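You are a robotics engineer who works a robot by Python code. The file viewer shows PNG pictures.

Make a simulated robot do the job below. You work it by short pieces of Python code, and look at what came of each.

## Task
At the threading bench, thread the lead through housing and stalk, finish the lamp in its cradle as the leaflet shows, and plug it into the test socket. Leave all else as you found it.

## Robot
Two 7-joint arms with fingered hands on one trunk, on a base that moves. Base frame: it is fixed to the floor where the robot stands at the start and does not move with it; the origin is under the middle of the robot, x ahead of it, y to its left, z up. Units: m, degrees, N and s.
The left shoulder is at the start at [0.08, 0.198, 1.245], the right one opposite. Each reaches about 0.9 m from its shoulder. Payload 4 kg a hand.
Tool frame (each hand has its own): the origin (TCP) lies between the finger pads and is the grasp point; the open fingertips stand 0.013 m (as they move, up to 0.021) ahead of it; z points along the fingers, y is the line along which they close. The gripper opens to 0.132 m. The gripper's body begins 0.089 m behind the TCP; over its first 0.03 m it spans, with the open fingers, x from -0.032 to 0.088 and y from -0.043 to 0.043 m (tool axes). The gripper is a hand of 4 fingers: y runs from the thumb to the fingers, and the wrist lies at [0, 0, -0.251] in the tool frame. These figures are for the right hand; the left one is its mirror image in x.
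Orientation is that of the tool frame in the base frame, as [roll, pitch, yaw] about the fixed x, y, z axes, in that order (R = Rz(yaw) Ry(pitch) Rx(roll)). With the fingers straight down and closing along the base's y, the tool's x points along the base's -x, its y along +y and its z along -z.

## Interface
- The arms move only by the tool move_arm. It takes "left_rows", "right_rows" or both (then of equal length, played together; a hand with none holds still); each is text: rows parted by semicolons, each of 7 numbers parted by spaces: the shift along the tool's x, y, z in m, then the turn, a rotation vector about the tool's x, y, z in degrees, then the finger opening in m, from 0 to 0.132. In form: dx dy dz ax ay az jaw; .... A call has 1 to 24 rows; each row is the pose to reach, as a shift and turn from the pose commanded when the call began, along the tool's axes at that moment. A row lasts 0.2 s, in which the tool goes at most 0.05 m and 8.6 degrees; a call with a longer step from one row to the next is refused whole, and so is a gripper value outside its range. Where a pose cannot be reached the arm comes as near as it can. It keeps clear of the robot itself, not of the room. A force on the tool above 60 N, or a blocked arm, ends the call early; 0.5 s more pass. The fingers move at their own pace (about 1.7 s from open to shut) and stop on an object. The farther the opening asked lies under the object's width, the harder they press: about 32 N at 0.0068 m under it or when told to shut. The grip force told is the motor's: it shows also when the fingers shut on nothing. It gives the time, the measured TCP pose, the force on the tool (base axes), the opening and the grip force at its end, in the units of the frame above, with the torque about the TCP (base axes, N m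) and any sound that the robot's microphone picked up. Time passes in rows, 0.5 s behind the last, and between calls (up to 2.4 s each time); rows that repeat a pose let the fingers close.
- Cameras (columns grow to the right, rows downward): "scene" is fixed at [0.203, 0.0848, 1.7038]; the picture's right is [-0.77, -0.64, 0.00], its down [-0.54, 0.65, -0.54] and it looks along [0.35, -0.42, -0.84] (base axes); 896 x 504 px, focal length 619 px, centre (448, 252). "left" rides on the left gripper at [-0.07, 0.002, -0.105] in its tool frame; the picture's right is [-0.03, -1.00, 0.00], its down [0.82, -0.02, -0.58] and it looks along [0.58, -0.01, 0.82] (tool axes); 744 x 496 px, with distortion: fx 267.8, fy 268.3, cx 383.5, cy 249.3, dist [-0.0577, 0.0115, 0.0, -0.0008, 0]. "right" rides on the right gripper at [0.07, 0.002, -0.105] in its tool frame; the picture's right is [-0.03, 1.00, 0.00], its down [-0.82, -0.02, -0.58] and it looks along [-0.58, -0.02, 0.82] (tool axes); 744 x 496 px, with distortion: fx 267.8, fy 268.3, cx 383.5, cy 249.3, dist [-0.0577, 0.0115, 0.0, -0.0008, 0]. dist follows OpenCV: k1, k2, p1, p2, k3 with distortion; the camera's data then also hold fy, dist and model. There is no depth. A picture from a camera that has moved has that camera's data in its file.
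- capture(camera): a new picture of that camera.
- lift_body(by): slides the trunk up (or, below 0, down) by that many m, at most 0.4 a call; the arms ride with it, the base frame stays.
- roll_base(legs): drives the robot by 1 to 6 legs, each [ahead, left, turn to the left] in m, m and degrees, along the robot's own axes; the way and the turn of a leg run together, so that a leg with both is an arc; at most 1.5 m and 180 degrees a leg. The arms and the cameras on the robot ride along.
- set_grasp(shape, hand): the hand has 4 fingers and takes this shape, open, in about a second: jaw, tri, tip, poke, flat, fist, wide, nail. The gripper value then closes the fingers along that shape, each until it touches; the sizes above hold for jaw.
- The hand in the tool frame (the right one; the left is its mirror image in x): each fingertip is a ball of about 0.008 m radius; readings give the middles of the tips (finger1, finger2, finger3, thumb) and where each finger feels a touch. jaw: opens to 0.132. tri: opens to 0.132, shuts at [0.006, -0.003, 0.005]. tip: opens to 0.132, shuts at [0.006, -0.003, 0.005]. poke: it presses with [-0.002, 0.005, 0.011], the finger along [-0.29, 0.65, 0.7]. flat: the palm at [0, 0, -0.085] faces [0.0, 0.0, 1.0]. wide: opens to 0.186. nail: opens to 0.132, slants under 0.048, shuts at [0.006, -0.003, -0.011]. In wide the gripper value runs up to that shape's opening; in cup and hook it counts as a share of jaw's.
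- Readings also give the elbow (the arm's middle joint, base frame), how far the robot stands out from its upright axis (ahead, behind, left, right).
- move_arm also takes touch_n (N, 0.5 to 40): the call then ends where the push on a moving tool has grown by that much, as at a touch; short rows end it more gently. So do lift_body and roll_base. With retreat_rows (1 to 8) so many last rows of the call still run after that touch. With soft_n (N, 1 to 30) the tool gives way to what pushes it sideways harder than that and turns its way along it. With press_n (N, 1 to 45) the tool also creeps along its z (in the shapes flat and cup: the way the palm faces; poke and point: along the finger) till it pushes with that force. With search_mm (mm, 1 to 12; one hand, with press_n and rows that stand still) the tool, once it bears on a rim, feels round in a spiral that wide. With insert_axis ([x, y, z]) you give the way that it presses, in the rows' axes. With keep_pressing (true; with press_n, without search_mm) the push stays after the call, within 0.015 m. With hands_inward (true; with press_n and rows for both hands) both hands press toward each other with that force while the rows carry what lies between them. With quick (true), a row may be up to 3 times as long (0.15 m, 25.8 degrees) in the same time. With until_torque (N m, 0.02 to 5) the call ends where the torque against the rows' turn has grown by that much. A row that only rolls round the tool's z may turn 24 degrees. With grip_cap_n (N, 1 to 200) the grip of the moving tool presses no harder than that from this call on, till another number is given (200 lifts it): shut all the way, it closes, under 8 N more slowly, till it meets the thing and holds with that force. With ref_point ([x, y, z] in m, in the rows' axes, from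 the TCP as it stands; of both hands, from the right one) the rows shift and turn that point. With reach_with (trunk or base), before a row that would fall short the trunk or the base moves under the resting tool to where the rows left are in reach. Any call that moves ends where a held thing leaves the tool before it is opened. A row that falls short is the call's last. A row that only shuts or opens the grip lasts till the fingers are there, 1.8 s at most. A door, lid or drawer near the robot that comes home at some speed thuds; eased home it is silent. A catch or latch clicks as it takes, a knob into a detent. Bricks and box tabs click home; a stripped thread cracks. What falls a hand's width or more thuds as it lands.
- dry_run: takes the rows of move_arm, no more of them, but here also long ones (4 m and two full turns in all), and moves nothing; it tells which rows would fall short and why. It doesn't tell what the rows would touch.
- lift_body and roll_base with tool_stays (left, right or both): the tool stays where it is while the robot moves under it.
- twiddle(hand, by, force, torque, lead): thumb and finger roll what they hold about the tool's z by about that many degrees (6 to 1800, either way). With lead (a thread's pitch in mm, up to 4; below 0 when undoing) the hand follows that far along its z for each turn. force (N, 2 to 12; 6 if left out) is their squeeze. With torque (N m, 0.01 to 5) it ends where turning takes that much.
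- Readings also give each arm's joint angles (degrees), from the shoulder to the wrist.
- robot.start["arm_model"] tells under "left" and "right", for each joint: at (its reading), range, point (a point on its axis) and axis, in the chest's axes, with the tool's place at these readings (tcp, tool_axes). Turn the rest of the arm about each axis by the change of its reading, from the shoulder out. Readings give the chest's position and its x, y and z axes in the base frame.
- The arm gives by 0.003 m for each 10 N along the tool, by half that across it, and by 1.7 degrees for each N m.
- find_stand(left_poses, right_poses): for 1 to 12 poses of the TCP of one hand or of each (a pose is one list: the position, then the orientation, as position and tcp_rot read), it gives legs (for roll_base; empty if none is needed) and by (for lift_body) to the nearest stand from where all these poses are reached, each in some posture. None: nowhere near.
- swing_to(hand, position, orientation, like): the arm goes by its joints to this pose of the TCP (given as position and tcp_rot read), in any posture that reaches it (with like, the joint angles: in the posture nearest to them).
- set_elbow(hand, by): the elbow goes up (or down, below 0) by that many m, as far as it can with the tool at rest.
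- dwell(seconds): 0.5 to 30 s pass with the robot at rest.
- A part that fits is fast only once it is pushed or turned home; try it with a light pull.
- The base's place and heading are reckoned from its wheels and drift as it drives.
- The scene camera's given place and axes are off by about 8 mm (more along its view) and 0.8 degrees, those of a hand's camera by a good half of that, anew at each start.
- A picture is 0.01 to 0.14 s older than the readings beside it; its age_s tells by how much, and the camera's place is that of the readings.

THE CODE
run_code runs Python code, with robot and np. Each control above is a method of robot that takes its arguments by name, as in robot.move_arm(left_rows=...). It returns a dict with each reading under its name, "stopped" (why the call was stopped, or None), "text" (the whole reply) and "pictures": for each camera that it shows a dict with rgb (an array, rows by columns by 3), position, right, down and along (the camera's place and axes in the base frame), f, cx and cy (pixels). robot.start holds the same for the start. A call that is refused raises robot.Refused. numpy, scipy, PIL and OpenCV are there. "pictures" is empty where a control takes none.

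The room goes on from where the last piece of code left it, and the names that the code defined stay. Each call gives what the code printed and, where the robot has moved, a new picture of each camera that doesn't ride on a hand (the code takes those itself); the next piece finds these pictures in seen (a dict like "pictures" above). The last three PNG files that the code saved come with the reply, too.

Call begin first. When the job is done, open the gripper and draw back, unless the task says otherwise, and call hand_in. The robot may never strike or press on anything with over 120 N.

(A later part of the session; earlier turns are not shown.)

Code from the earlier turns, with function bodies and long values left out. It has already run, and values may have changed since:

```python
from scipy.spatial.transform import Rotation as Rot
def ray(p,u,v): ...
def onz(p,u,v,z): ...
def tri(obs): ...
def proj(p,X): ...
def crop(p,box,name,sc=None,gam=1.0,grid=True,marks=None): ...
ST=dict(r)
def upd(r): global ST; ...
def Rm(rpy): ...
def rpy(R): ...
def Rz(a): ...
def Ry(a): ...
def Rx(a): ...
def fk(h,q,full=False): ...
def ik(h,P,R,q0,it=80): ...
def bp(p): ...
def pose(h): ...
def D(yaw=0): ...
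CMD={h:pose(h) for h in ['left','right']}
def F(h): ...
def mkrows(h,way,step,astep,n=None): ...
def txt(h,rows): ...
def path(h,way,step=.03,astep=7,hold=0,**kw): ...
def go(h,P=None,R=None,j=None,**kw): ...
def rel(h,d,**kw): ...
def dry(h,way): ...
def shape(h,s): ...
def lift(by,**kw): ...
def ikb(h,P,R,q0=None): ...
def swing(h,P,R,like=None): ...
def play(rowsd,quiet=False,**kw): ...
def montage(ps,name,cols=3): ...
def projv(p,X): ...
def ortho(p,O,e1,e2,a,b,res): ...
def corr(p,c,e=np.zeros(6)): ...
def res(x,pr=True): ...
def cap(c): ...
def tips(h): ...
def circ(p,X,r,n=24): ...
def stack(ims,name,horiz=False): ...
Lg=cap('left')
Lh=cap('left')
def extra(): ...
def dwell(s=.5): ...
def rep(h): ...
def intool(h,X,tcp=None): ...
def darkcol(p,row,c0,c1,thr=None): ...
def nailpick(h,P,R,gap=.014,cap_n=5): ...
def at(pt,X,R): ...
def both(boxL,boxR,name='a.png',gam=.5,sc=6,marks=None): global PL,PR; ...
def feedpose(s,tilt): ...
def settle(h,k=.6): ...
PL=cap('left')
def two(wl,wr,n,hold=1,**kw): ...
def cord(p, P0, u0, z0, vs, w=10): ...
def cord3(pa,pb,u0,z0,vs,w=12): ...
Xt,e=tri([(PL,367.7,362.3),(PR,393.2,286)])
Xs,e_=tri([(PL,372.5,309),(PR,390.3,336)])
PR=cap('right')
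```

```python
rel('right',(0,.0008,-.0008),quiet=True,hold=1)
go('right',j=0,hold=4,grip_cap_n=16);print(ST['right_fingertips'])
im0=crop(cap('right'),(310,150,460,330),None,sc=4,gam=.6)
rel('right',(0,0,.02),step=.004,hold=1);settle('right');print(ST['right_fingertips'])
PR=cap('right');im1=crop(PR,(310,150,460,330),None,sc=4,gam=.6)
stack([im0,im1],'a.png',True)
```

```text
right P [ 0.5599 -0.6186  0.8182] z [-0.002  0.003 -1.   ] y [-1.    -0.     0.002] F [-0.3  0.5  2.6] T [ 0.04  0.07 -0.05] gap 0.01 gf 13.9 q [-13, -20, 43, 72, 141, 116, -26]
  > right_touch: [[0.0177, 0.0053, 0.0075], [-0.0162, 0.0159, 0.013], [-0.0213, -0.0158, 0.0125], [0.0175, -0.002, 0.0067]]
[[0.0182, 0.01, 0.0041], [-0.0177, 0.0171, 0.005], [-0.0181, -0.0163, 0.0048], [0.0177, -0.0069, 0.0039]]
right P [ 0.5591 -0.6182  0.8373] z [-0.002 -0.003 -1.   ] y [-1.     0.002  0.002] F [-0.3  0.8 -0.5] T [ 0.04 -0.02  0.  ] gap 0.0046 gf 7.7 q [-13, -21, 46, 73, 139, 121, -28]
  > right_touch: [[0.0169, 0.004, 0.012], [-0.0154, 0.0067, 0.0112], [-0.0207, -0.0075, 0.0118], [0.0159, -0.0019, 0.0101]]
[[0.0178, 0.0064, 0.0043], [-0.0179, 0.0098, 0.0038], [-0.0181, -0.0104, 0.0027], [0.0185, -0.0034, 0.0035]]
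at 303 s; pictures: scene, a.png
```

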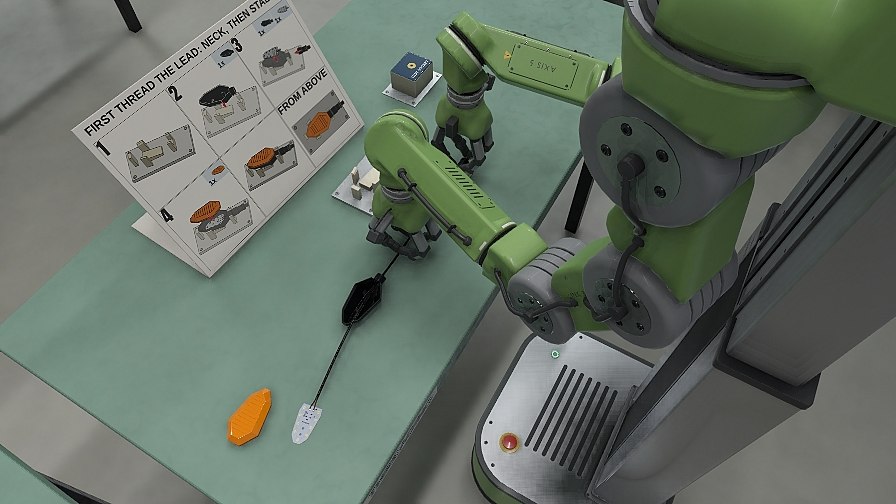

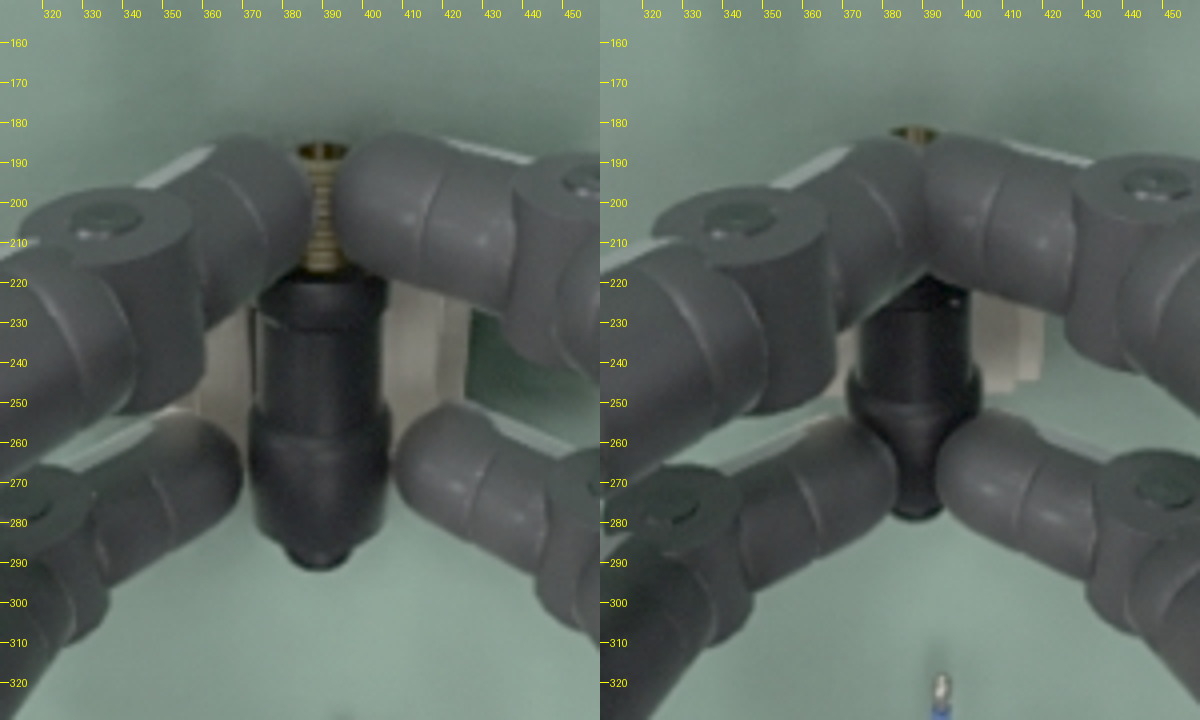

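```python
rel('right',(0,0,-.018),step=.002,touch_n=2.5,hold=1)
im0=crop(cap('right'),(310,150,460,330),None,sc=4,gam=.6)
dwell();rep('right');extra();print(ST['right_fingertips'])
stack([im0,crop(cap('left'),(310,330,460,430),None,sc=4,gam=.6)],'a.png',True)
```

```text
STOPPED stopped in row 6 (right hand): the force on the tool changed by as much as was asked; the commanded pose now lies on the row's line, as far along as the tool got
right P [ 0.5605 -0.6177  0.8283] z [-0.002 -0.002 -1.   ] y [-1.     0.002  0.002] F [-0.6  0.6 -0.2] T [ 0.    0.   -0.01] gap 0.0046 gf 15.7 q [-13, -20, 44, 72, 140, 119, -27]
  > right_touch: [[0.0163, 0.0038, 0.0122], [-0.0156, 0.0073, 0.0117], [-0.022, -0.008, 0.0117], [0.0155, -0.0026, 0.0118]]
  > stopped in row 6 (right hand): the force on the tool changed by as much as was asked; the commanded pose now lies on the row's line, as far along as the tool got
right P [ 0.5604 -0.6177  0.8284] z [-0.002 -0.002 -1.   ] y [-1.     0.002  0.002] F [-1.   0.7 -0.5] T [ 0.05 -0.01 -0.03] gap 0.0046 gf 15.8 q [-13, -20, 44, 72, 140, 119, -27]
  > right_touch: [[0.0156, 0.0036, 0.0122], [-0.0154, 0.0085, 0.0115], [-0.0222, -0.0076, 0.0105], [0.0158, -0.0034, 0.0116]]
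[[0.0174, 0.0051, 0.0037], [-0.0179, 0.0098, 0.0038], [-0.0181, -0.0097, 0.0038], [0.0185, -0.0034, 0.0035]]
at 305 s; pictures: scene, a.png
```

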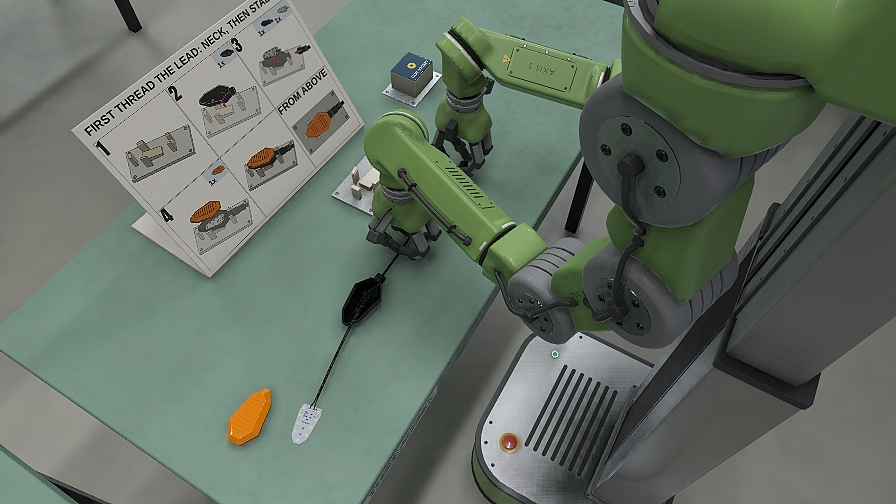

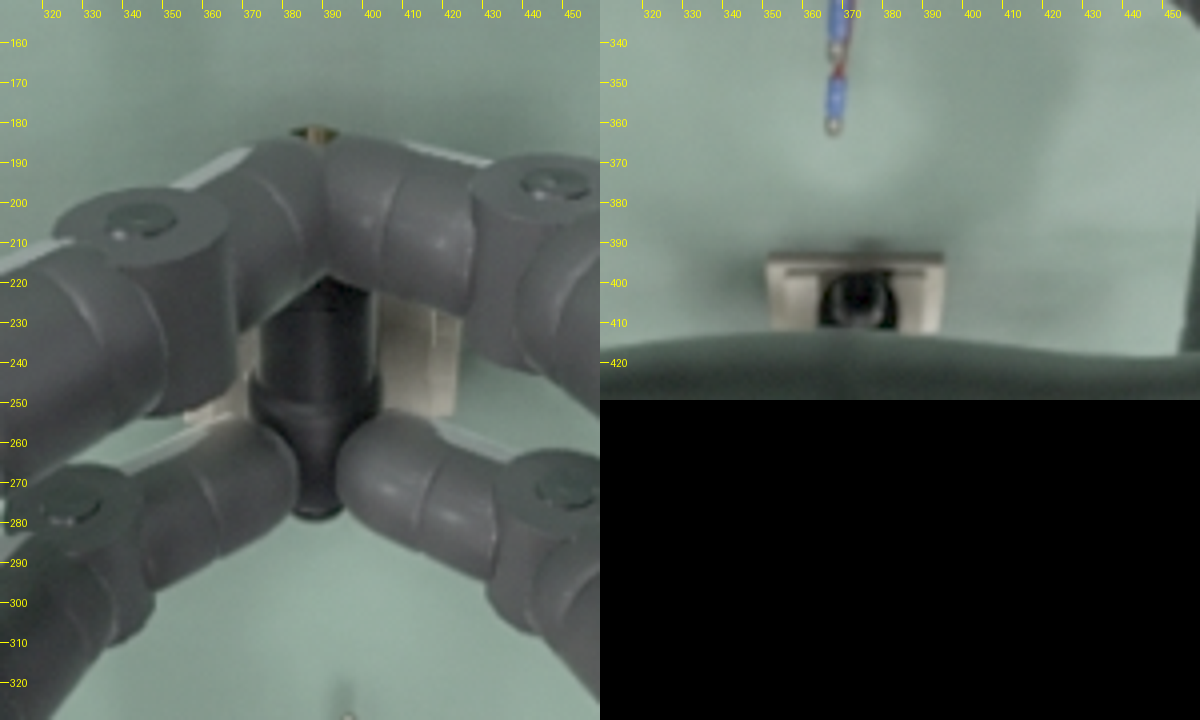

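```python
rel('right',(0,0,-.0008),hold=1,quiet=True)
go('right',j=.035,hold=2,quiet=True)
rel('right',(0,0,.025),step=.008,quiet=True)
shape('right','nail');go('right',j=.027,quiet=True);settle('right');print(ST['right_fingertips'])
go('right',(.560,-.6192,.815),D(90),step=.006,hold=1,quiet=True);settle('right')
im0=crop(cap('right'),(290,150,480,330),None,sc=4,gam=.6)
go('right',(.560,-.6192,.800),step=.002,touch_n=3);settle('right');rep('right');extra()
im1=crop(cap('right'),(290,150,480,330),None,sc=4,gam=.6)
stack([im0,im1],'a.png',True)
```

```text
[[0.0173, 0.0223, -0.0112], [-0.0182, 0.0223, -0.0109], [-0.0173, -0.0223, -0.0112], [0.0192, -0.0207, -0.0104]]
STOPPED stopped in row 3 (right hand): the force on the tool changed by as much as was asked; the commanded pose now lies on the row's line, as far along as the tool got
right P [ 0.5615 -0.6198  0.8226] z [-0.002  0.01  -1.   ] y [-1.    -0.004  0.002] F [0.2 0.3 6.8] T [0.07 0.12 0.01] gap 0.0267 gf 0.1 q [-13, -19, 43, 72, 141, 117, -26]
  > right_touch: [-, [-0.0164, 0.0175, -0.0006], -, -]
  > stopped in row 3 (right hand): the force on the tool changed by as much as was asked; the commanded pose now lies on the row's line, as far along as the tool got
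right P [ 0.5612 -0.6196  0.8204] z [ 0.002  0.003 -1.   ] y [-1.    -0.002 -0.002] F [-0.5 -0.6  4.8] T [0.06 0.09 0.03] gap 0.0273 gf 0.0 q [-13, -20, 42, 72, 141, 117, -26]
  > right_touch: [-, [-0.0159, 0.0181, -0.0024], -, -]
at 318 s; pictures: scene, a.png
```

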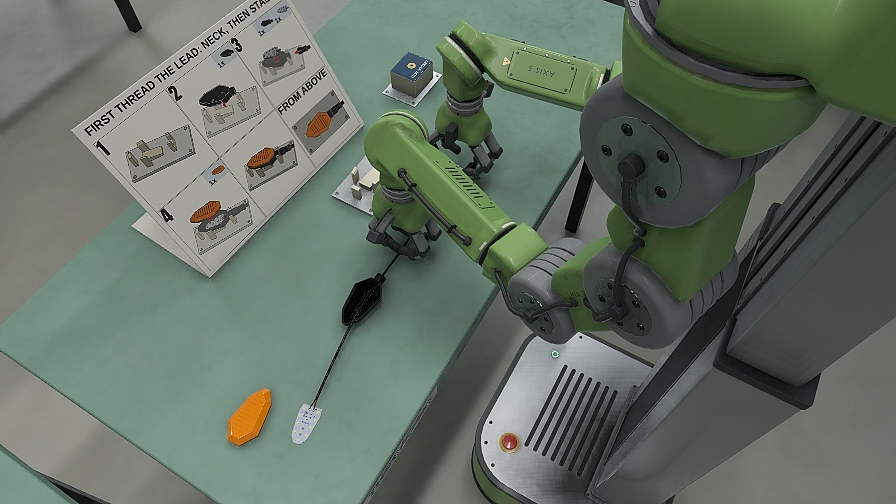

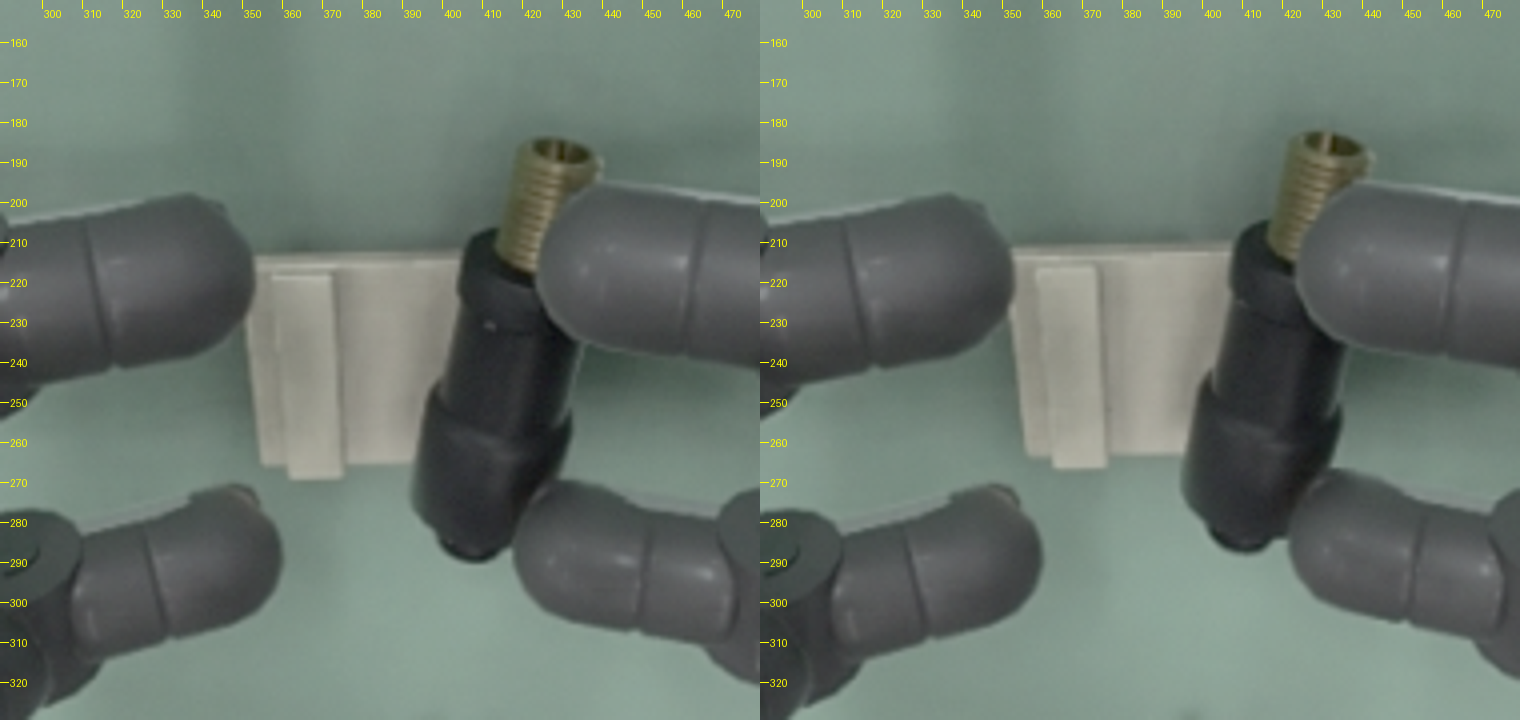

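```python
rel('right',(0,0,.005),step=.0005,hold=2)
im0=crop(cap('right'),(290,150,480,330),None,sc=4,gam=.6)
dwell(1);rep('right');extra()
im1=crop(cap('right'),(290,150,480,330),None,sc=4,gam=.6)
stack([im0,im1],'a.png',True)
```

```text
right P [ 0.5603 -0.6197  0.8236] z [ 0.005  0.002 -1.   ] y [-1.     0.    -0.005] F [ 0.2 -0.2 -0.5] T [ 0.04 -0.03  0.02] gap 0.0267 gf 0.1 q [-13, -20, 43, 73, 141, 117, -26]
right P [ 0.5604 -0.6197  0.8235] z [ 0.005  0.002 -1.   ] y [-1.     0.    -0.005] F [ 0.5 -0.7  0.7] T [ 0.01  0.02 -0.01] gap 0.0267 gf 0.1 q [-13, -20, 43, 73, 141, 117, -26]
at 322 s; pictures: scene, a.png
```

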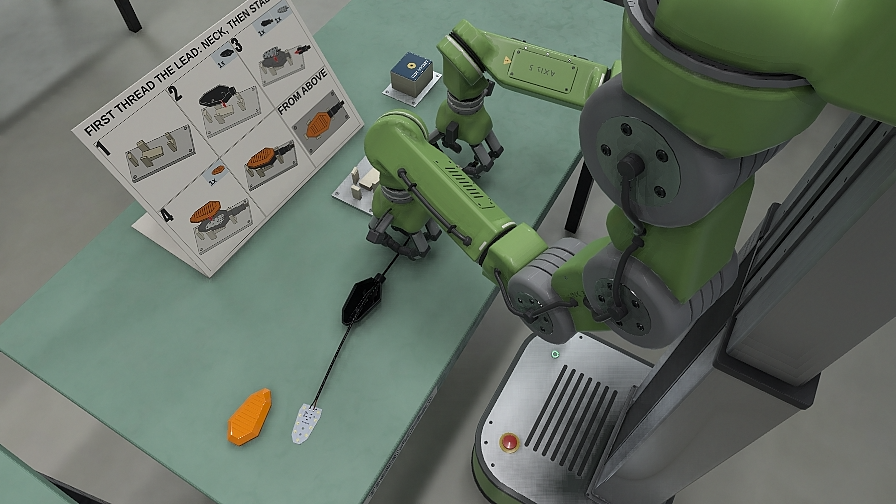

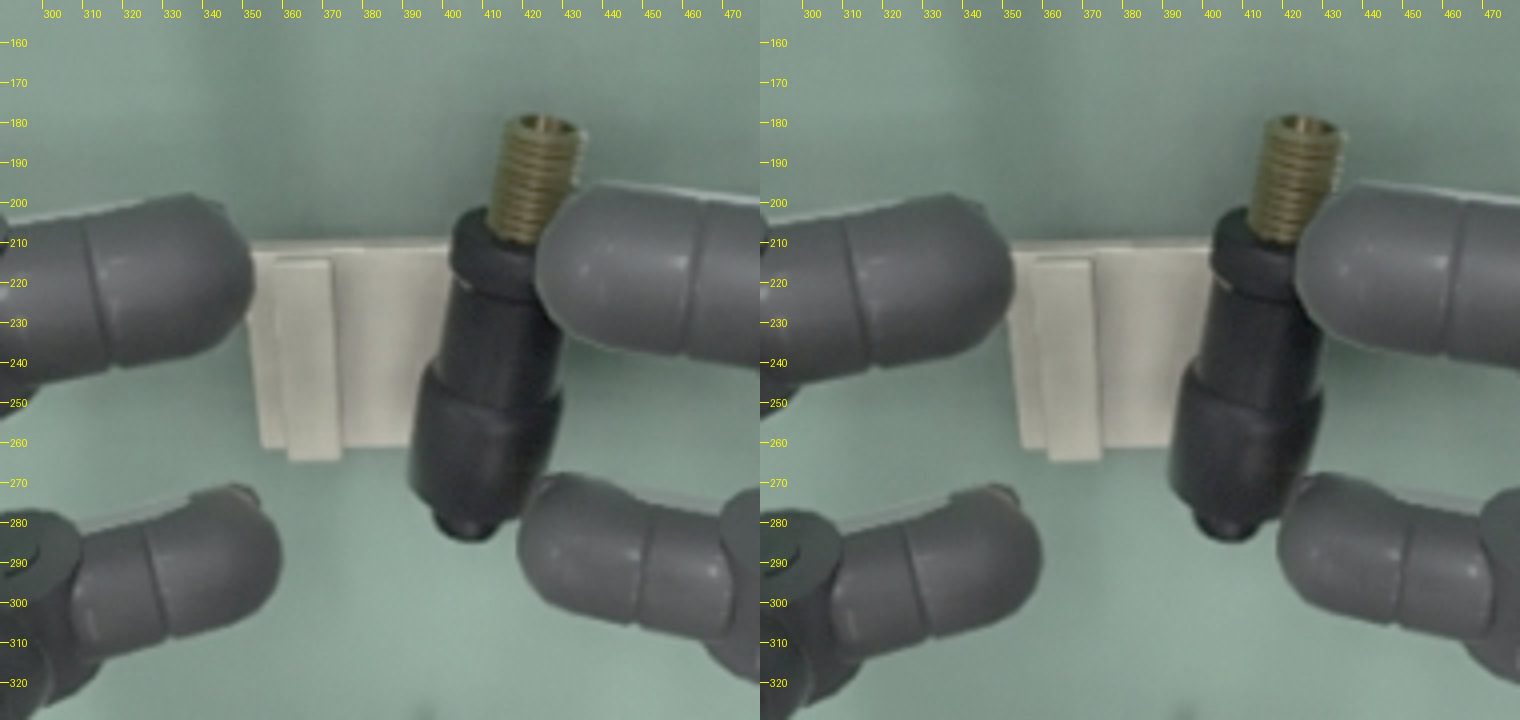

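```python
p=cap('right');b_=onz(p,424.5,180.3,.8145);f_=onz(p,406,279,.816);print(b_,f_,np.linalg.norm(f_-b_))
d_=(f_-b_)/np.linalg.norm(f_-b_);yaw=np.degrees(np.arctan2(d_[1],d_[0]));c_=b_+d_*.0225;print(yaw,c_)
rel('right',(0,0,.006),quiet=True)
go('right',(c_[0],c_[1],.830),D(yaw),j=.030,step=.004,astep=3,hold=2,quiet=True);settle('right');rep('right')
p=cap('right');crop(p,(290,130,480,330),'a.png',sc=4,gam=.6,marks=[b_,f_,pose('right')[0]*[1,1,0]+[0,0,.815]])
```

```text
[ 0.5436 -0.6465  0.8145] [ 0.5508 -0.5909  0.816 ] 0.056036232357978194
82.62273171157426 [ 0.5465 -0.6242  0.8151]
right P [ 0.5448 -0.624   0.8284] z [ 0.005 -0.004 -1.   ] y [-0.991  0.132 -0.005] F [ 0.1  0.3 -0.5] T [ 0.02 -0.    0.  ] gap 0.0293 gf 0.0 q [-13, -23, 44, 76, 140, 119, -20]
at 324 s; pictures: scene, a.png
```

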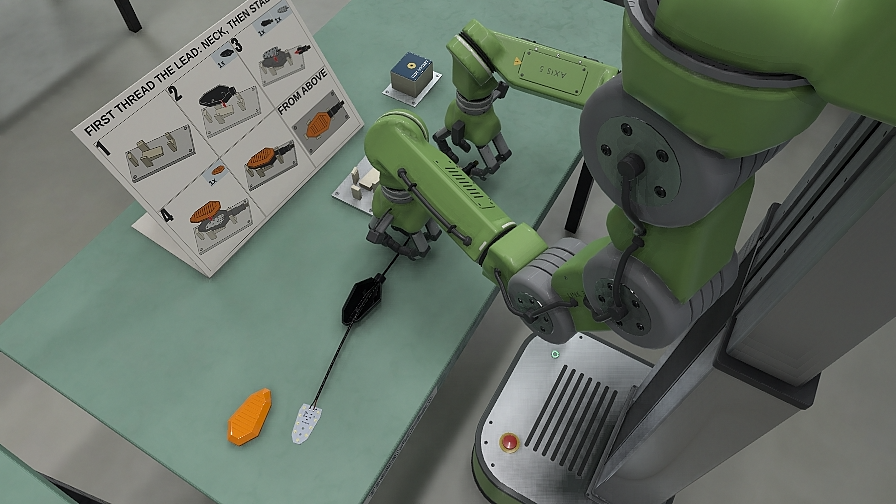

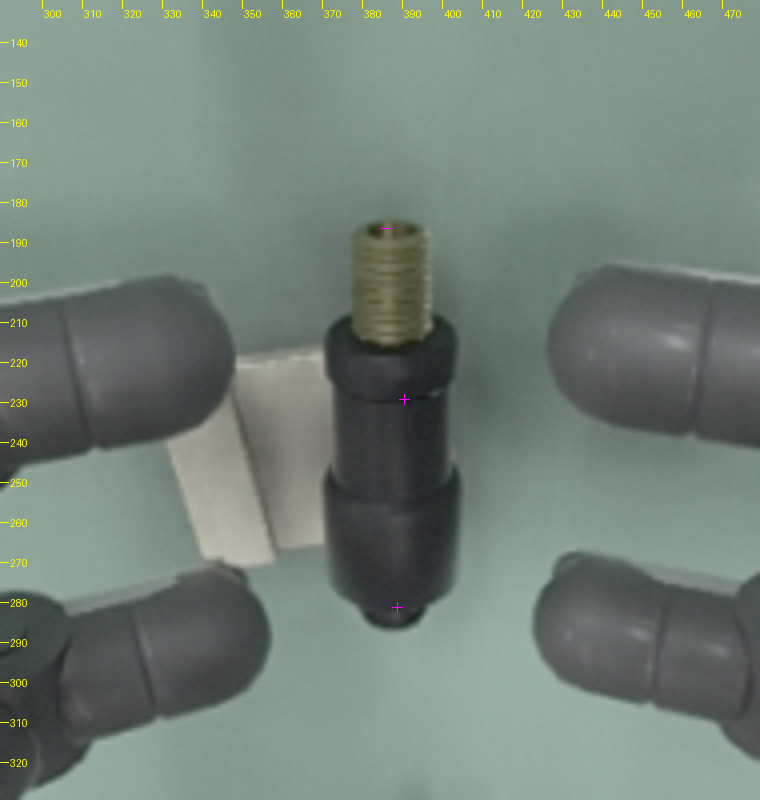

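```python
P=CMD['right'][0]
go('right',(P[0]+.0003,P[1],.812),step=.003,hold=1,quiet=True)
go('right',(P[0]+.0003,P[1],.8032),step=.0015,hold=1,touch_n=3);settle('right');rep('right');extra()
im0=crop(cap('right'),(310,150,460,350),None,sc=3,gam=.6)
go('right',j=0,hold=4,grip_cap_n=14);print(ST['right_fingertips'])
im1=crop(cap('right'),(310,150,460,350),None,sc=3,gam=.6)
rel('right',(0,0,.005),step=.002,hold=2);print(ST['right_fingertips'])
im2=crop(cap('right'),(310,150,460,350),None,sc=3,gam=.6)
stack([im0,im1,im2],'a.png',True)
```

```text
STOPPED stopped in row 7 (right hand): the force on the tool changed by as much as was asked; the commanded pose now lies on the row's line, as far along as the tool got
right P [ 0.5469 -0.6251  0.8039] z [ 0.005 -0.002 -1.   ] y [-0.991  0.132 -0.005] F [ 0.1 -0.2  1.1] T [ 0.04 -0.02 -0.03] gap 0.0293 gf 0.0 q [-13, -21, 40, 74, 142, 113, -16]
  > right_touch: [-, -, [-0.0223, -0.0197, -0.0028], -]
  > stopped in row 7 (right hand): the force on the tool changed by as much as was asked; the commanded pose now lies on the row's line, as far along as the tool got
right P [ 0.5468 -0.625   0.804 ] z [ 0.005 -0.002 -1.   ] y [-0.991  0.132 -0.005] F [0.3 0.  2.1] T [ 0.03 -0.02  0.01] gap 0.0294 gf 0.0 q [-13, -21, 40, 74, 142, 113, -17]
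  > right_touch: [-, -, [-0.0221, -0.02, -0.0031], -]
right P [ 0.5469 -0.6252  0.8035] z [ 0.005 -0.004 -1.   ] y [-0.991  0.132 -0.005] F [-0.7  0.  -0.4] T [-0.04  0.01  0.01] gap 0.0087 gf 13.7 q [-13, -21, 40, 74, 142, 113, -16]
  > right_touch: [[0.0189, 0.0023, -0.0064], [-0.0178, 0.0078, -0.016], [-0.0173, -0.0086, -0.0145], [0.0192, -0.0056, -0.0079]]
[[0.0177, 0.0073, -0.0118], [-0.0183, 0.0127, -0.0122], [-0.0179, -0.0137, -0.0131], [0.0197, -0.0096, -0.0128]]
right P [ 0.5465 -0.6242  0.8088] z [ 0.005 -0.004 -1.   ] y [-0.991  0.132 -0.005] F [ 0.3  0.  -0.9] T [-0.01 -0.04  0.  ] gap 0.0087 gf 14.1 q [-13, -21, 40, 75, 142, 114, -17]
  > right_touch: [[0.0189, 0.0021, -0.0073], [-0.0182, 0.0078, -0.0149], [-0.0178, -0.0093, -0.0149], [0.0189, -0.0067, -0.0076]]
[[0.0177, 0.0073, -0.0118], [-0.0183, 0.0127, -0.0122], [-0.0179, -0.0137, -0.0131], [0.0197, -0.0096, -0.0128]]
at 333 s; pictures: scene, a.png
```

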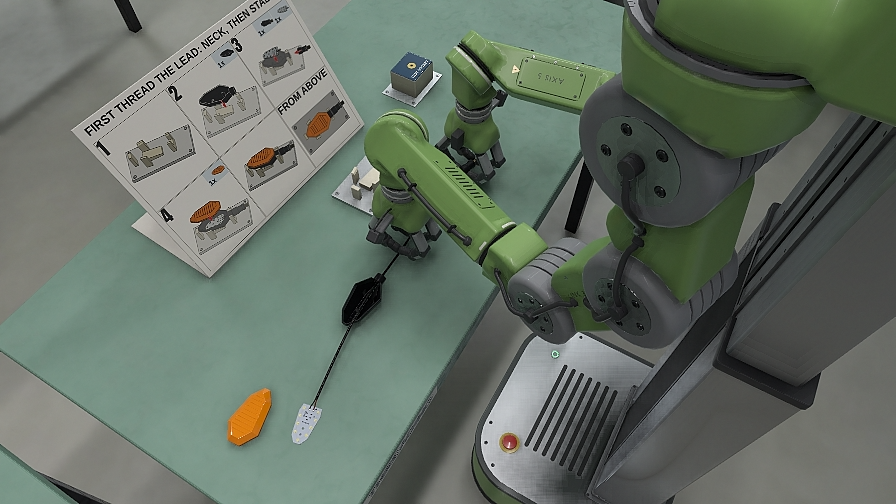

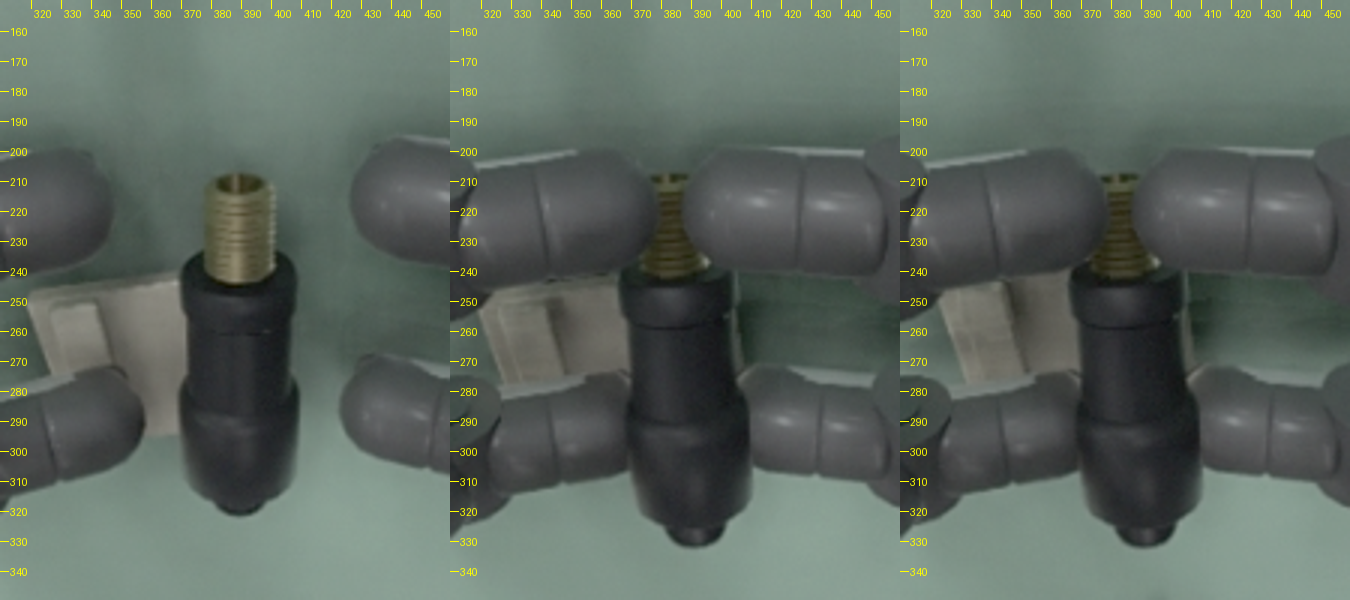

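```python
p=cap('right');P,R=p['tcp']
def tray(p,u,v):
    o,d=ray(p,u,v);P,R=p['tcp'];return R.T@(o-P),R.T@d
o,d=tray(p,383,209)
for zb in (-.004,-.006,-.008):
    b_=o+d*(zb-o[2])/d[2];o2,d2=tray(p,391,325)
    ts=np.linspace(.10,.2,1001);X=o2+ts[:,None]*d2;L=np.linalg.norm(X-b_,axis=1);f_=X[np.argmin(abs(L-.0556))]
    print(b_,f_,np.degrees(np.arctan2(b_[2]-f_[2],b_[0]-f_[0])))
crop(p,(340,180,440,350),'a.png',sc=6,gam=.5)
```

```text
[ 0.0206 -0.0029 -0.004 ] [-0.0328 -0.0008 -0.0193] 16.025408107040064
[ 0.0216 -0.0029 -0.006 ] [-0.0322 -0.0008 -0.0198] 14.434396494881758
[ 0.0226 -0.0028 -0.008 ] [-0.0315 -0.0008 -0.0203] 12.842968113147897
at 333 s; pictures: a.png
```

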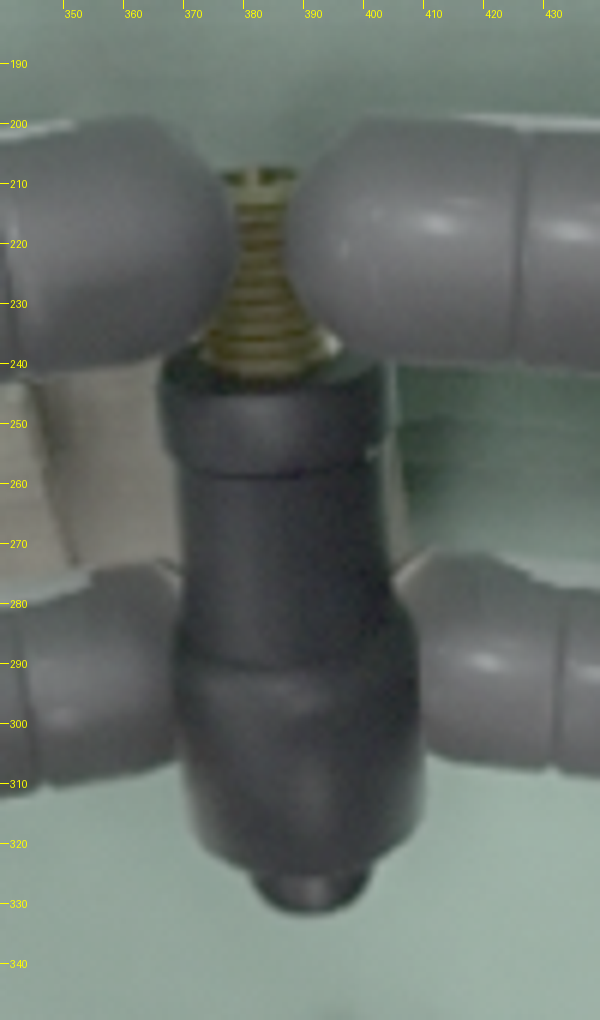

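```python
bT=np.array([.0216,-.0029,-.006]);fT=np.array([-.0322,-.0008,-.0198])
Rs=Rx(-8)@D(87.8);print(Rs@(fT-bT))
Pt=at(bT,(.5601,-.6405,.8125),Rs);print(Pt)
rel('right',(0,0,.008),quiet=True)
go('right',Pt+[0,0,.008],Rs,step=.004,astep=3,hold=1,quiet=True);settle('right')
im0=crop(cap('right'),(310,150,460,350),None,sc=3,gam=.6)
go('right',Pt-[0,0,.002],Rs,step=.001,touch_n=2.5)
im1=crop(cap('right'),(310,150,460,350),None,sc=3,gam=.6)
stack([im0,im1],'a.png',True)
```

```text
[-0.      0.0552  0.0062]
[ 0.558  -0.6199  0.8035]
STOPPED stopped in row 8 (right hand): the force on the tool changed by as much as was asked; the commanded pose now lies on the row's line, as far along as the tool got
right P [ 0.5575 -0.6199  0.8055] z [ 0.002 -0.138 -0.99 ] y [-0.999  0.034 -0.007] F [-0.2  0.6  0.1] T [-0.04  0.02  0.  ] gap 0.0086 gf 14.3 q [-19, -17, 40, 69, 134, 116, -18]
  > right_touch: [[0.0194, 0.0027, -0.0076], [-0.0185, 0.0078, -0.0147], [-0.0173, -0.009, -0.015], [0.0197, -0.0062, -0.0081]]
  > stopped in row 8 (right hand): the force on the tool changed by as much as was asked; the commanded pose now lies on the row's line, as far along as the tool got
at 338 s; pictures: scene, a.png
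```

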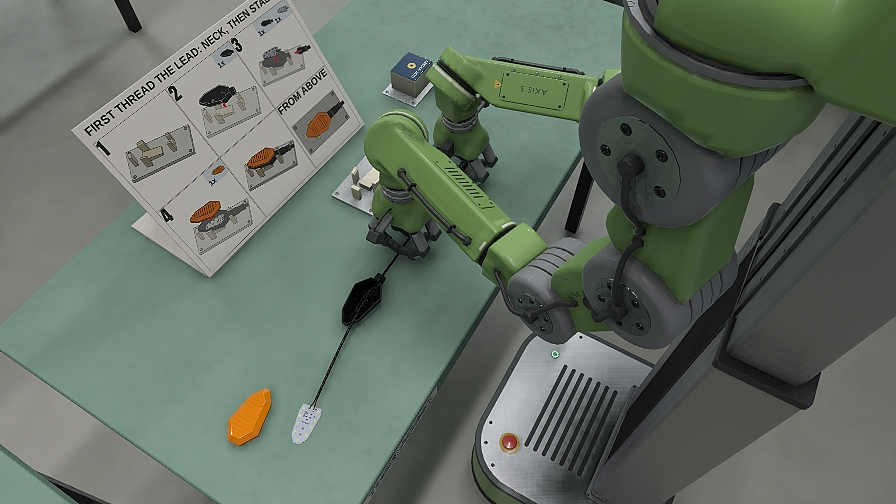

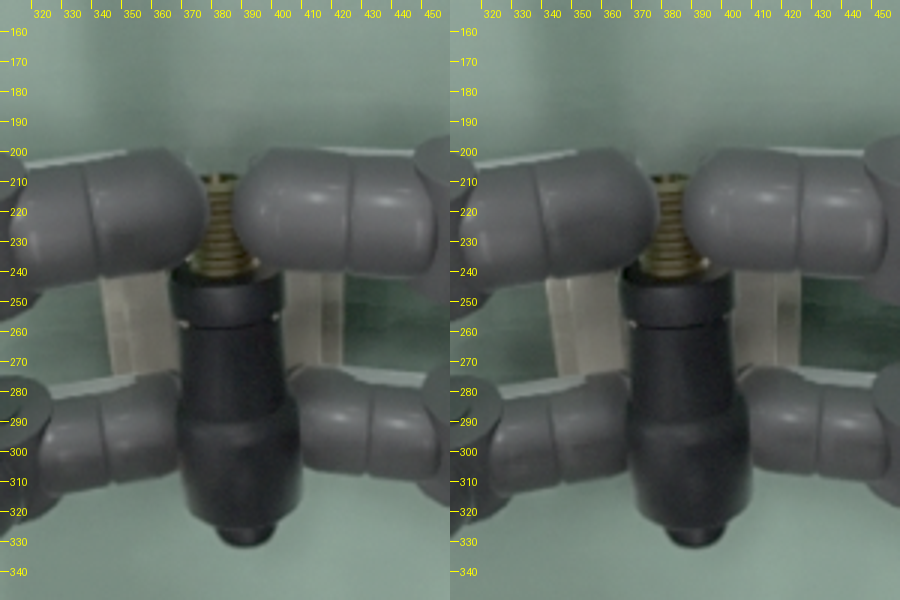

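```python
ims=[]
for j in (.006,.010,.0135,.017,.021,.027):
    go('right',j=j,hold=2,quiet=True);ims.append(crop(cap('right'),(330,170,450,350),None,sc=2,gam=.6))
rep('right');extra();stack(ims,'a.png',True)
```

```text
right P [ 0.5581 -0.6206  0.805 ] z [ 0.002 -0.139 -0.99 ] y [-0.999  0.034 -0.007] F [ 0.1 -0.4  0.2] T [ 0.01 -0.02  0.02] gap 0.0278 gf 0.0 q [-19, -17, 40, 69, 134, 116, -18]
  > right_touch: [-, -, [-0.0145, -0.0179, -0.0032], -]
at 345 s; pictures: scene, a.png
```

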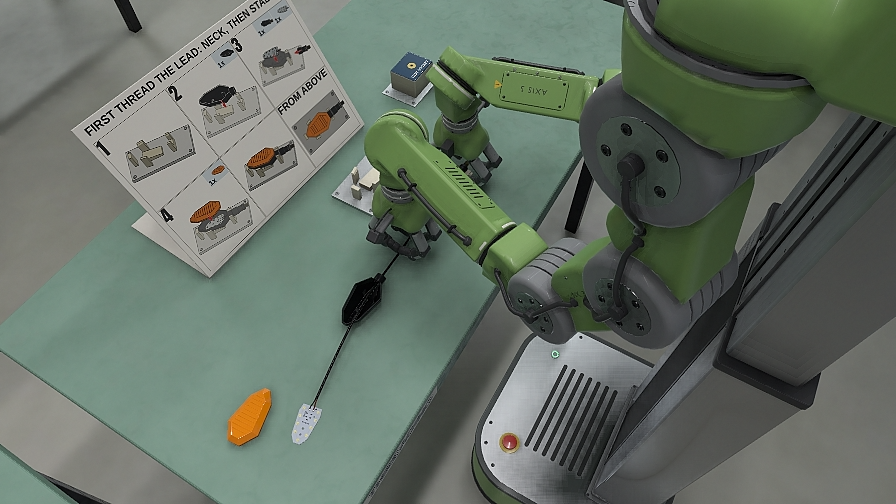

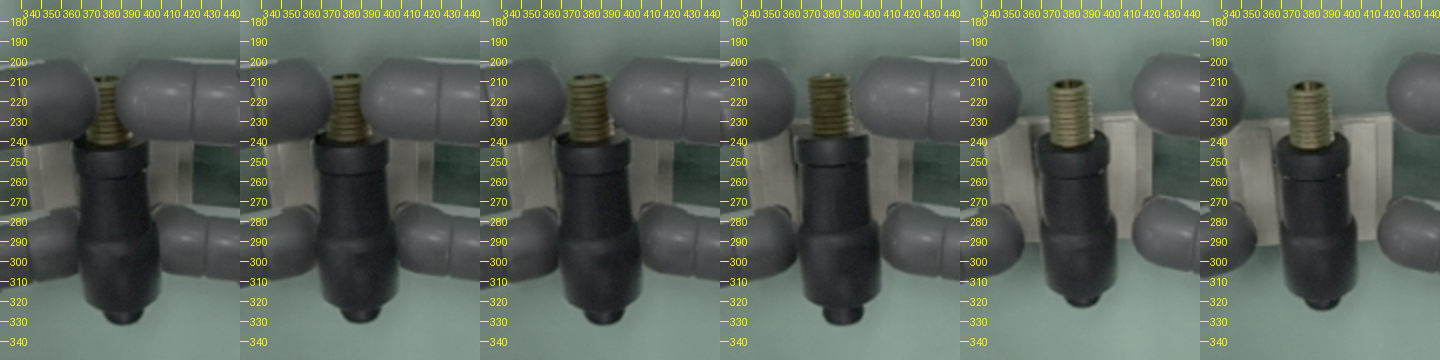

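```python
p=cap('right');b_=onz(p,385.3,212,.812);f_=onz(p,391,318,.8135);print(b_,f_,np.linalg.norm(f_-b_))
Rs=Rx(3)@D(90)
Pt=at((.0235,-.0005,-.0072),b_,Rs);print(Pt)
rel('right',(0,0,.003),quiet=True)
go('right',Pt+[0,0,.002],Rs,step=.003,astep=3,hold=1,quiet=True);settle('right')
go('right',Pt,Rs,hold=1,quiet=True);settle('right');rep('right');extra()
im0=crop(cap('right'),(310,150,460,350),None,sc=3,gam=.6)
go('right',j=0,hold=4,grip_cap_n=14);print(ST['right_fingertips'])
im1=crop(cap('right'),(310,150,460,350),None,sc=3,gam=.6)
rel('right',(0,0,.004),step=.002,hold=2);print(ST['right_fingertips'])
im2=crop(cap('right'),(310,150,460,350),None,sc=3,gam=.6)
stack([im0,im1,im2],'a.png',True)
```

```text
[ 0.5593 -0.6365  0.812 ] [ 0.56   -0.5813  0.8135] 0.055258120579607446
[ 0.5588 -0.6126  0.806 ]
right P [ 0.5589 -0.6126  0.8062] z [ 0.     0.047 -0.999] y [-1.     0.007 -0.   ] F [ 0.6 -0.2  0.8] T [ 0.01 -0.   -0.01] gap 0.0264 gf 0.0 q [-12, -18, 40, 72, 146, 113, -24]
right P [ 0.5584 -0.6128  0.8053] z [-0.002  0.049 -0.999] y [-1.    -0.002  0.002] F [-0.9 -0.4  1.4] T [ 0.06 -0.02  0.  ] gap 0.0072 gf 12.2 q [-12, -18, 40, 72, 146, 113, -25]
  > right_touch: [[0.018, 0.0017, -0.0066], [-0.0204, 0.0065, -0.0063], [-0.0183, -0.0091, -0.0056], [0.0179, -0.0047, -0.0074]]
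[[0.0179, 0.0082, -0.0108], [-0.0184, 0.0132, -0.0104], [-0.0174, -0.0151, -0.0104], [0.0187, -0.0114, -0.0105]]
right P [ 0.559  -0.6128  0.81  ] z [-0.002  0.049 -0.999] y [-1.    -0.002  0.002] F [-1.2 -0.2 -0.9] T [-0.   -0.02  0.03] gap 0.007 gf 14.1 q [-12, -19, 40, 72, 145, 114, -25]
  > right_touch: [[0.0169, 0.0021, -0.0069], [-0.0203, 0.0068, -0.0053], [-0.0186, -0.0101, -0.0057], [0.0181, -0.0049, -0.007]]
[[0.0179, 0.0082, -0.0108], [-0.0184, 0.0132, -0.0104], [-0.0174, -0.0151, -0.0104], [0.0185, -0.0111, -0.0108]]
at 353 s; pictures: scene, a.png
```

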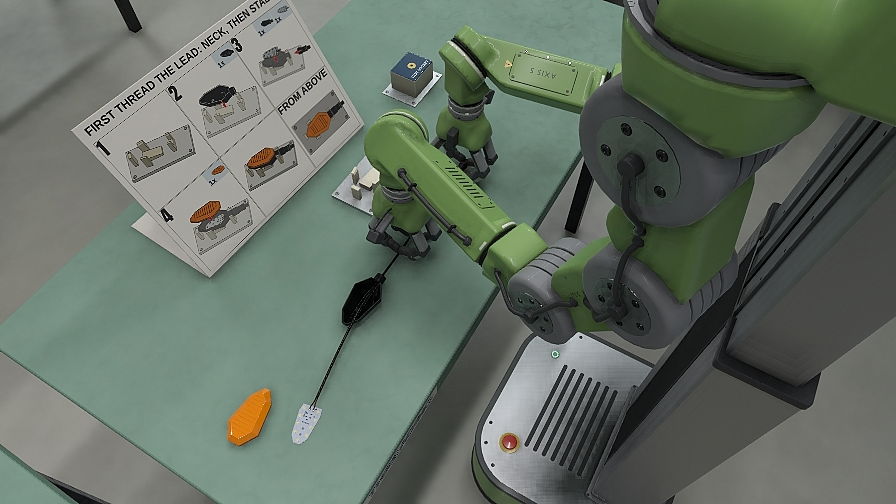

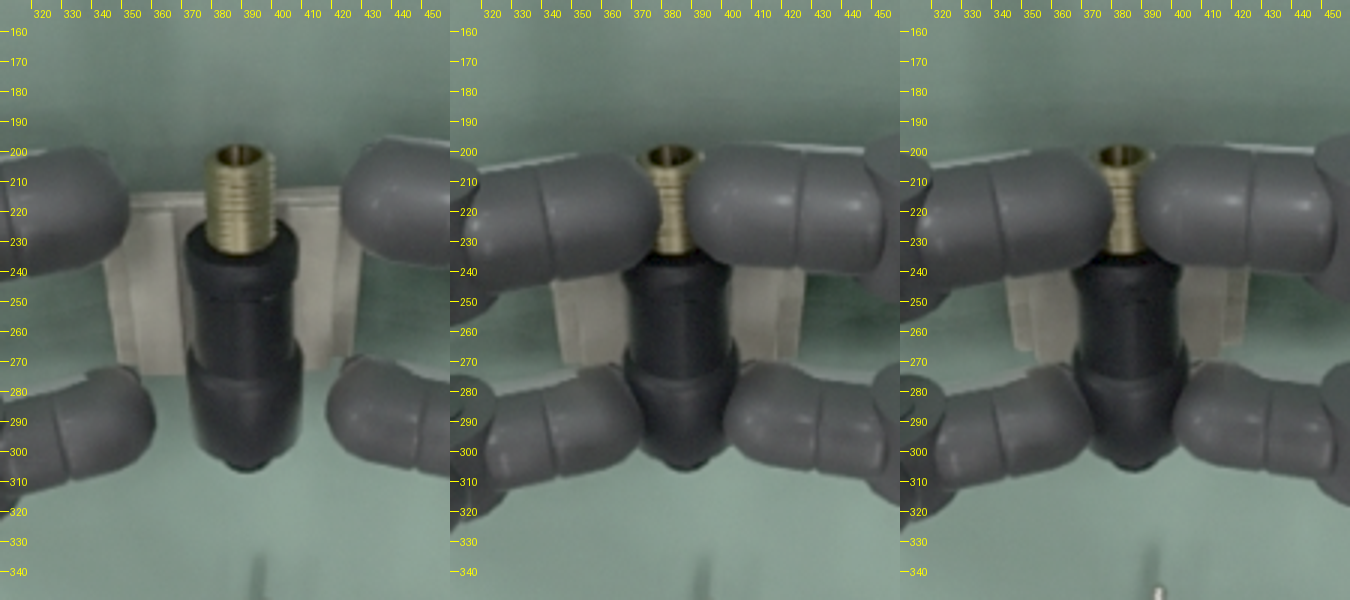

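```python
rel('right',(0,0,.012),step=.004,quiet=True)
settle('left');rel('left',(0,0,.011),step=.003,quiet=True)
p=cap('right');o,d=tray(p,382.7,201);bT=o+d*(-.0065-o[2])/d[2];o2,d2=tray(p,388,300)
ts=np.linspace(.10,.2,1001);X=o2+ts[:,None]*d2;L=np.linalg.norm(X-bT,axis=1);fT=X[np.argmin(abs(L-.0556))];print(bT,fT)
Rs=Rx(7.5)@D(85)
print(Rs@(fT-bT))
go('right',at(fT,(.556,-.552,.819),Rs),Rs,step=.006,astep=3,hold=2,quiet=True);settle('right');settle('left');rep('right');rep('left')
both((330,295,420,415),(345,270,435,390),sc=7,gam=.55,marks=[pose('right')[0]+pose('right')[1]@fT])
```

```text
[ 0.0236 -0.0024 -0.0065] [-0.032  -0.0015 -0.0062]
[0.004  0.055  0.0069]
right P [ 0.5506 -0.5822  0.8096] z [ 0.001  0.133 -0.991] y [-0.997  0.082  0.01 ] F [ 0.8 -1.1  1.8] T [-0.04 -0.02  0.01] gap 0.0065 gf 13.3 q [-14, -19, 38, 74, 151, 112, -17]
left P [ 0.5598 -0.4215  0.8228] z [ 0.002  0.003 -1.   ] y [-1.     0.    -0.002] F [ 0.7  0.3 -0.6] T [ 0.04 -0.03  0.01] gap 0.0 gf 8.2 q [-19, -13, 32, 78, 138, 121, -22]
at 361 s; pictures: scene, a.png
```

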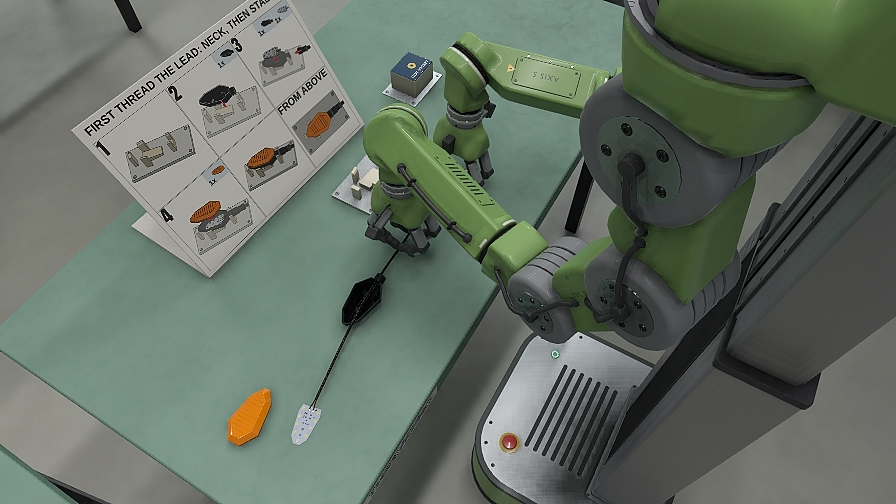

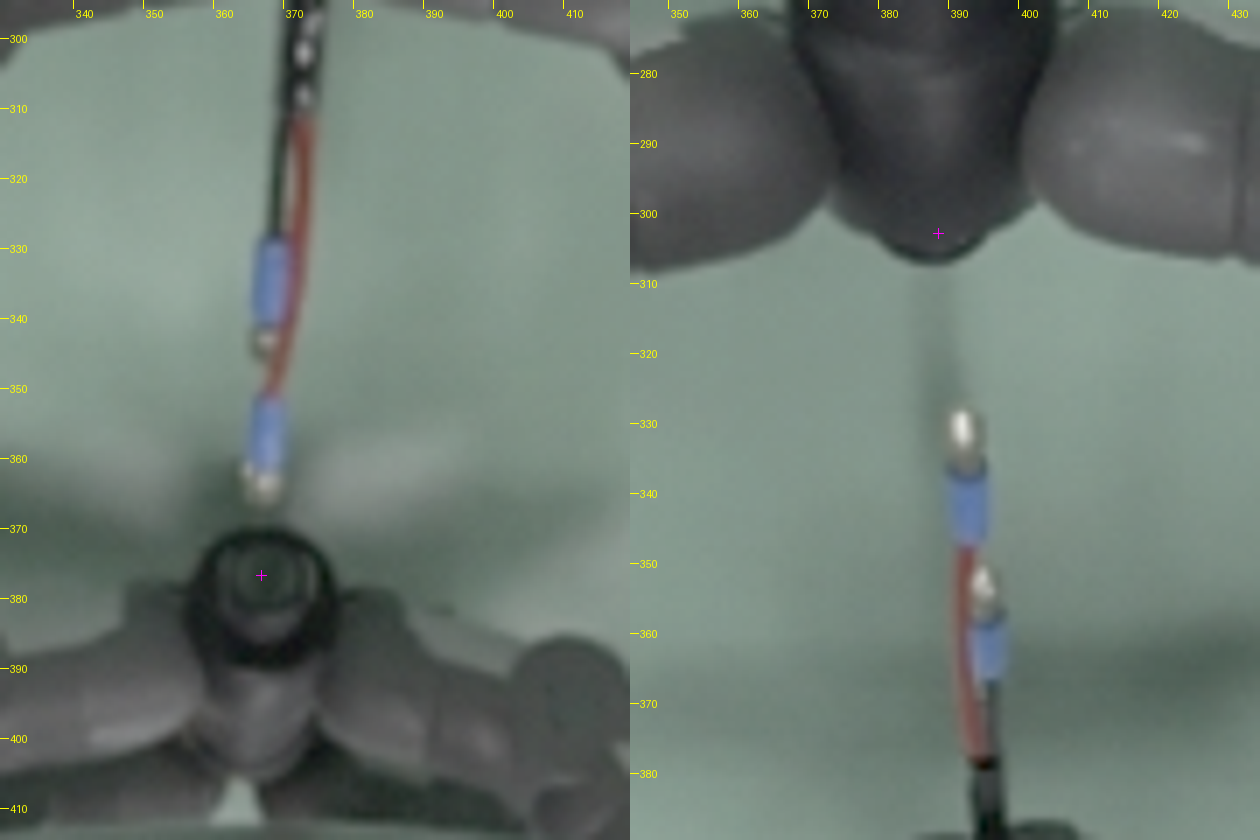

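```python
M,e=tri([(PL,367.4,377),(PR,388,300.7)]);print('mouth',M,e,intool('right',M,PR['tcp']))
Tp,e=tri([(PL,367.3,364),(PR,391.9,331)]);print('tipball',Tp,e,intool('left',Tp,PL['tcp']))
Sl,e=tri([(PL,368,351),(PR,393,347.5)]);print('sleeve',Sl,e)
Sh,e=tri([(PL,372,311.5),(PR,395,378)]);print('sheath',Sh,e)
dl=(Sh-Tp)/np.linalg.norm(Sh-Tp);print(dl)
o,d=ray(PR,382.7,201);ts=np.linspace(.08,.2,1201);X=o+ts[:,None]*d;L=np.linalg.norm(X-M,axis=1)
for Ls in (.055,.0556,.0562):
    k=np.argmin(abs(L-Ls)[:500]);print(X[k],intool('right',X[k],PR['tcp']),(M-X[k])/Ls)
```

```text
mouth [ 0.555  -0.5528  0.8195] [0.0001, 0.0001] [-0.0307 -0.0019 -0.0059]
tipball [ 0.5553 -0.5289  0.8231] [0.0002, 0.0002] [ 0.1074  0.0045 -0.0007]
sleeve [ 0.5562 -0.5115  0.8242] [0.0, 0.0]
sheath [ 0.5588 -0.4698  0.8263] [0.0003, 0.0003]
[0.0576 0.9968 0.0548]
[ 0.5512 -0.607   0.8108] [ 0.0243 -0.0026 -0.0045] [0.0698 0.9854 0.1572]
[ 0.5511 -0.6078  0.812 ] [ 0.0249 -0.0026 -0.0058] [0.0702 0.9882 0.1343]
[ 0.551  -0.6085  0.8132] [ 0.0255 -0.0026 -0.0071] [0.0707 0.991  0.1119]
at 361 s; pictures: none, as the robot has not moved
```

```python
fT=np.array([-.0307,-.0019,-.0059]);bT=np.array([.0249,-.0026,-.0058]);aT=(fT-bT)/np.linalg.norm(fT-bT)
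def align(R,a,d):
    w=np.cross(R@a,d);s=np.linalg.norm(w)
    return Rot.from_rotvec(w/s*np.arcsin(s)).as_matrix()@R if s>1e-9 else R
R1_=align(CMD['right'][1],aT,dl);print(R1_[:,2])
for roll in (0,-15,15):
    Rr=Rot.from_rotvec(dl*np.radians(roll)).as_matrix()@R1_
    print(roll,Rr[:,2])
    dry('right',[(at(fT,Tp+dl*s,Rr),Rr,None) for s in (-.01,.02,.03,.04,.05,.06,.07)])
```

```text
[-0.0047  0.0534 -0.9986]
0 [-0.0047  0.0534 -0.9986]
right hand would fall short: row 6, 7 (row 6: the arm would meet the other arm; short by 0.008 m and 0.0 degrees; the last pose is in reach with the trunk moved by -0.2 m; with reach_with the robot looks for a place from which the rows are in reach)
right fingertips at the last pose, as now bent (base frame): [[0.626, -0.404, 0.829], [0.618, -0.369, 0.831], [0.645, -0.366, 0.831], [0.645, -0.403, 0.829]]
-15 [ 0.2538  0.0367 -0.9666]
every row is in reach
right fingertips at the last pose, as now bent (base frame): [[0.625, -0.404, 0.826], [0.617, -0.369, 0.827], [0.643, -0.367, 0.834], [0.643, -0.404, 0.831]]
15 [-0.2629  0.0663 -0.9625]
every row is in reach
right fingertips at the last pose, as now bent (base frame): [[0.628, -0.404, 0.831], [0.62, -0.369, 0.834], [0.646, -0.366, 0.827], [0.646, -0.403, 0.826]]
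at 361 s; pictures: scene
```

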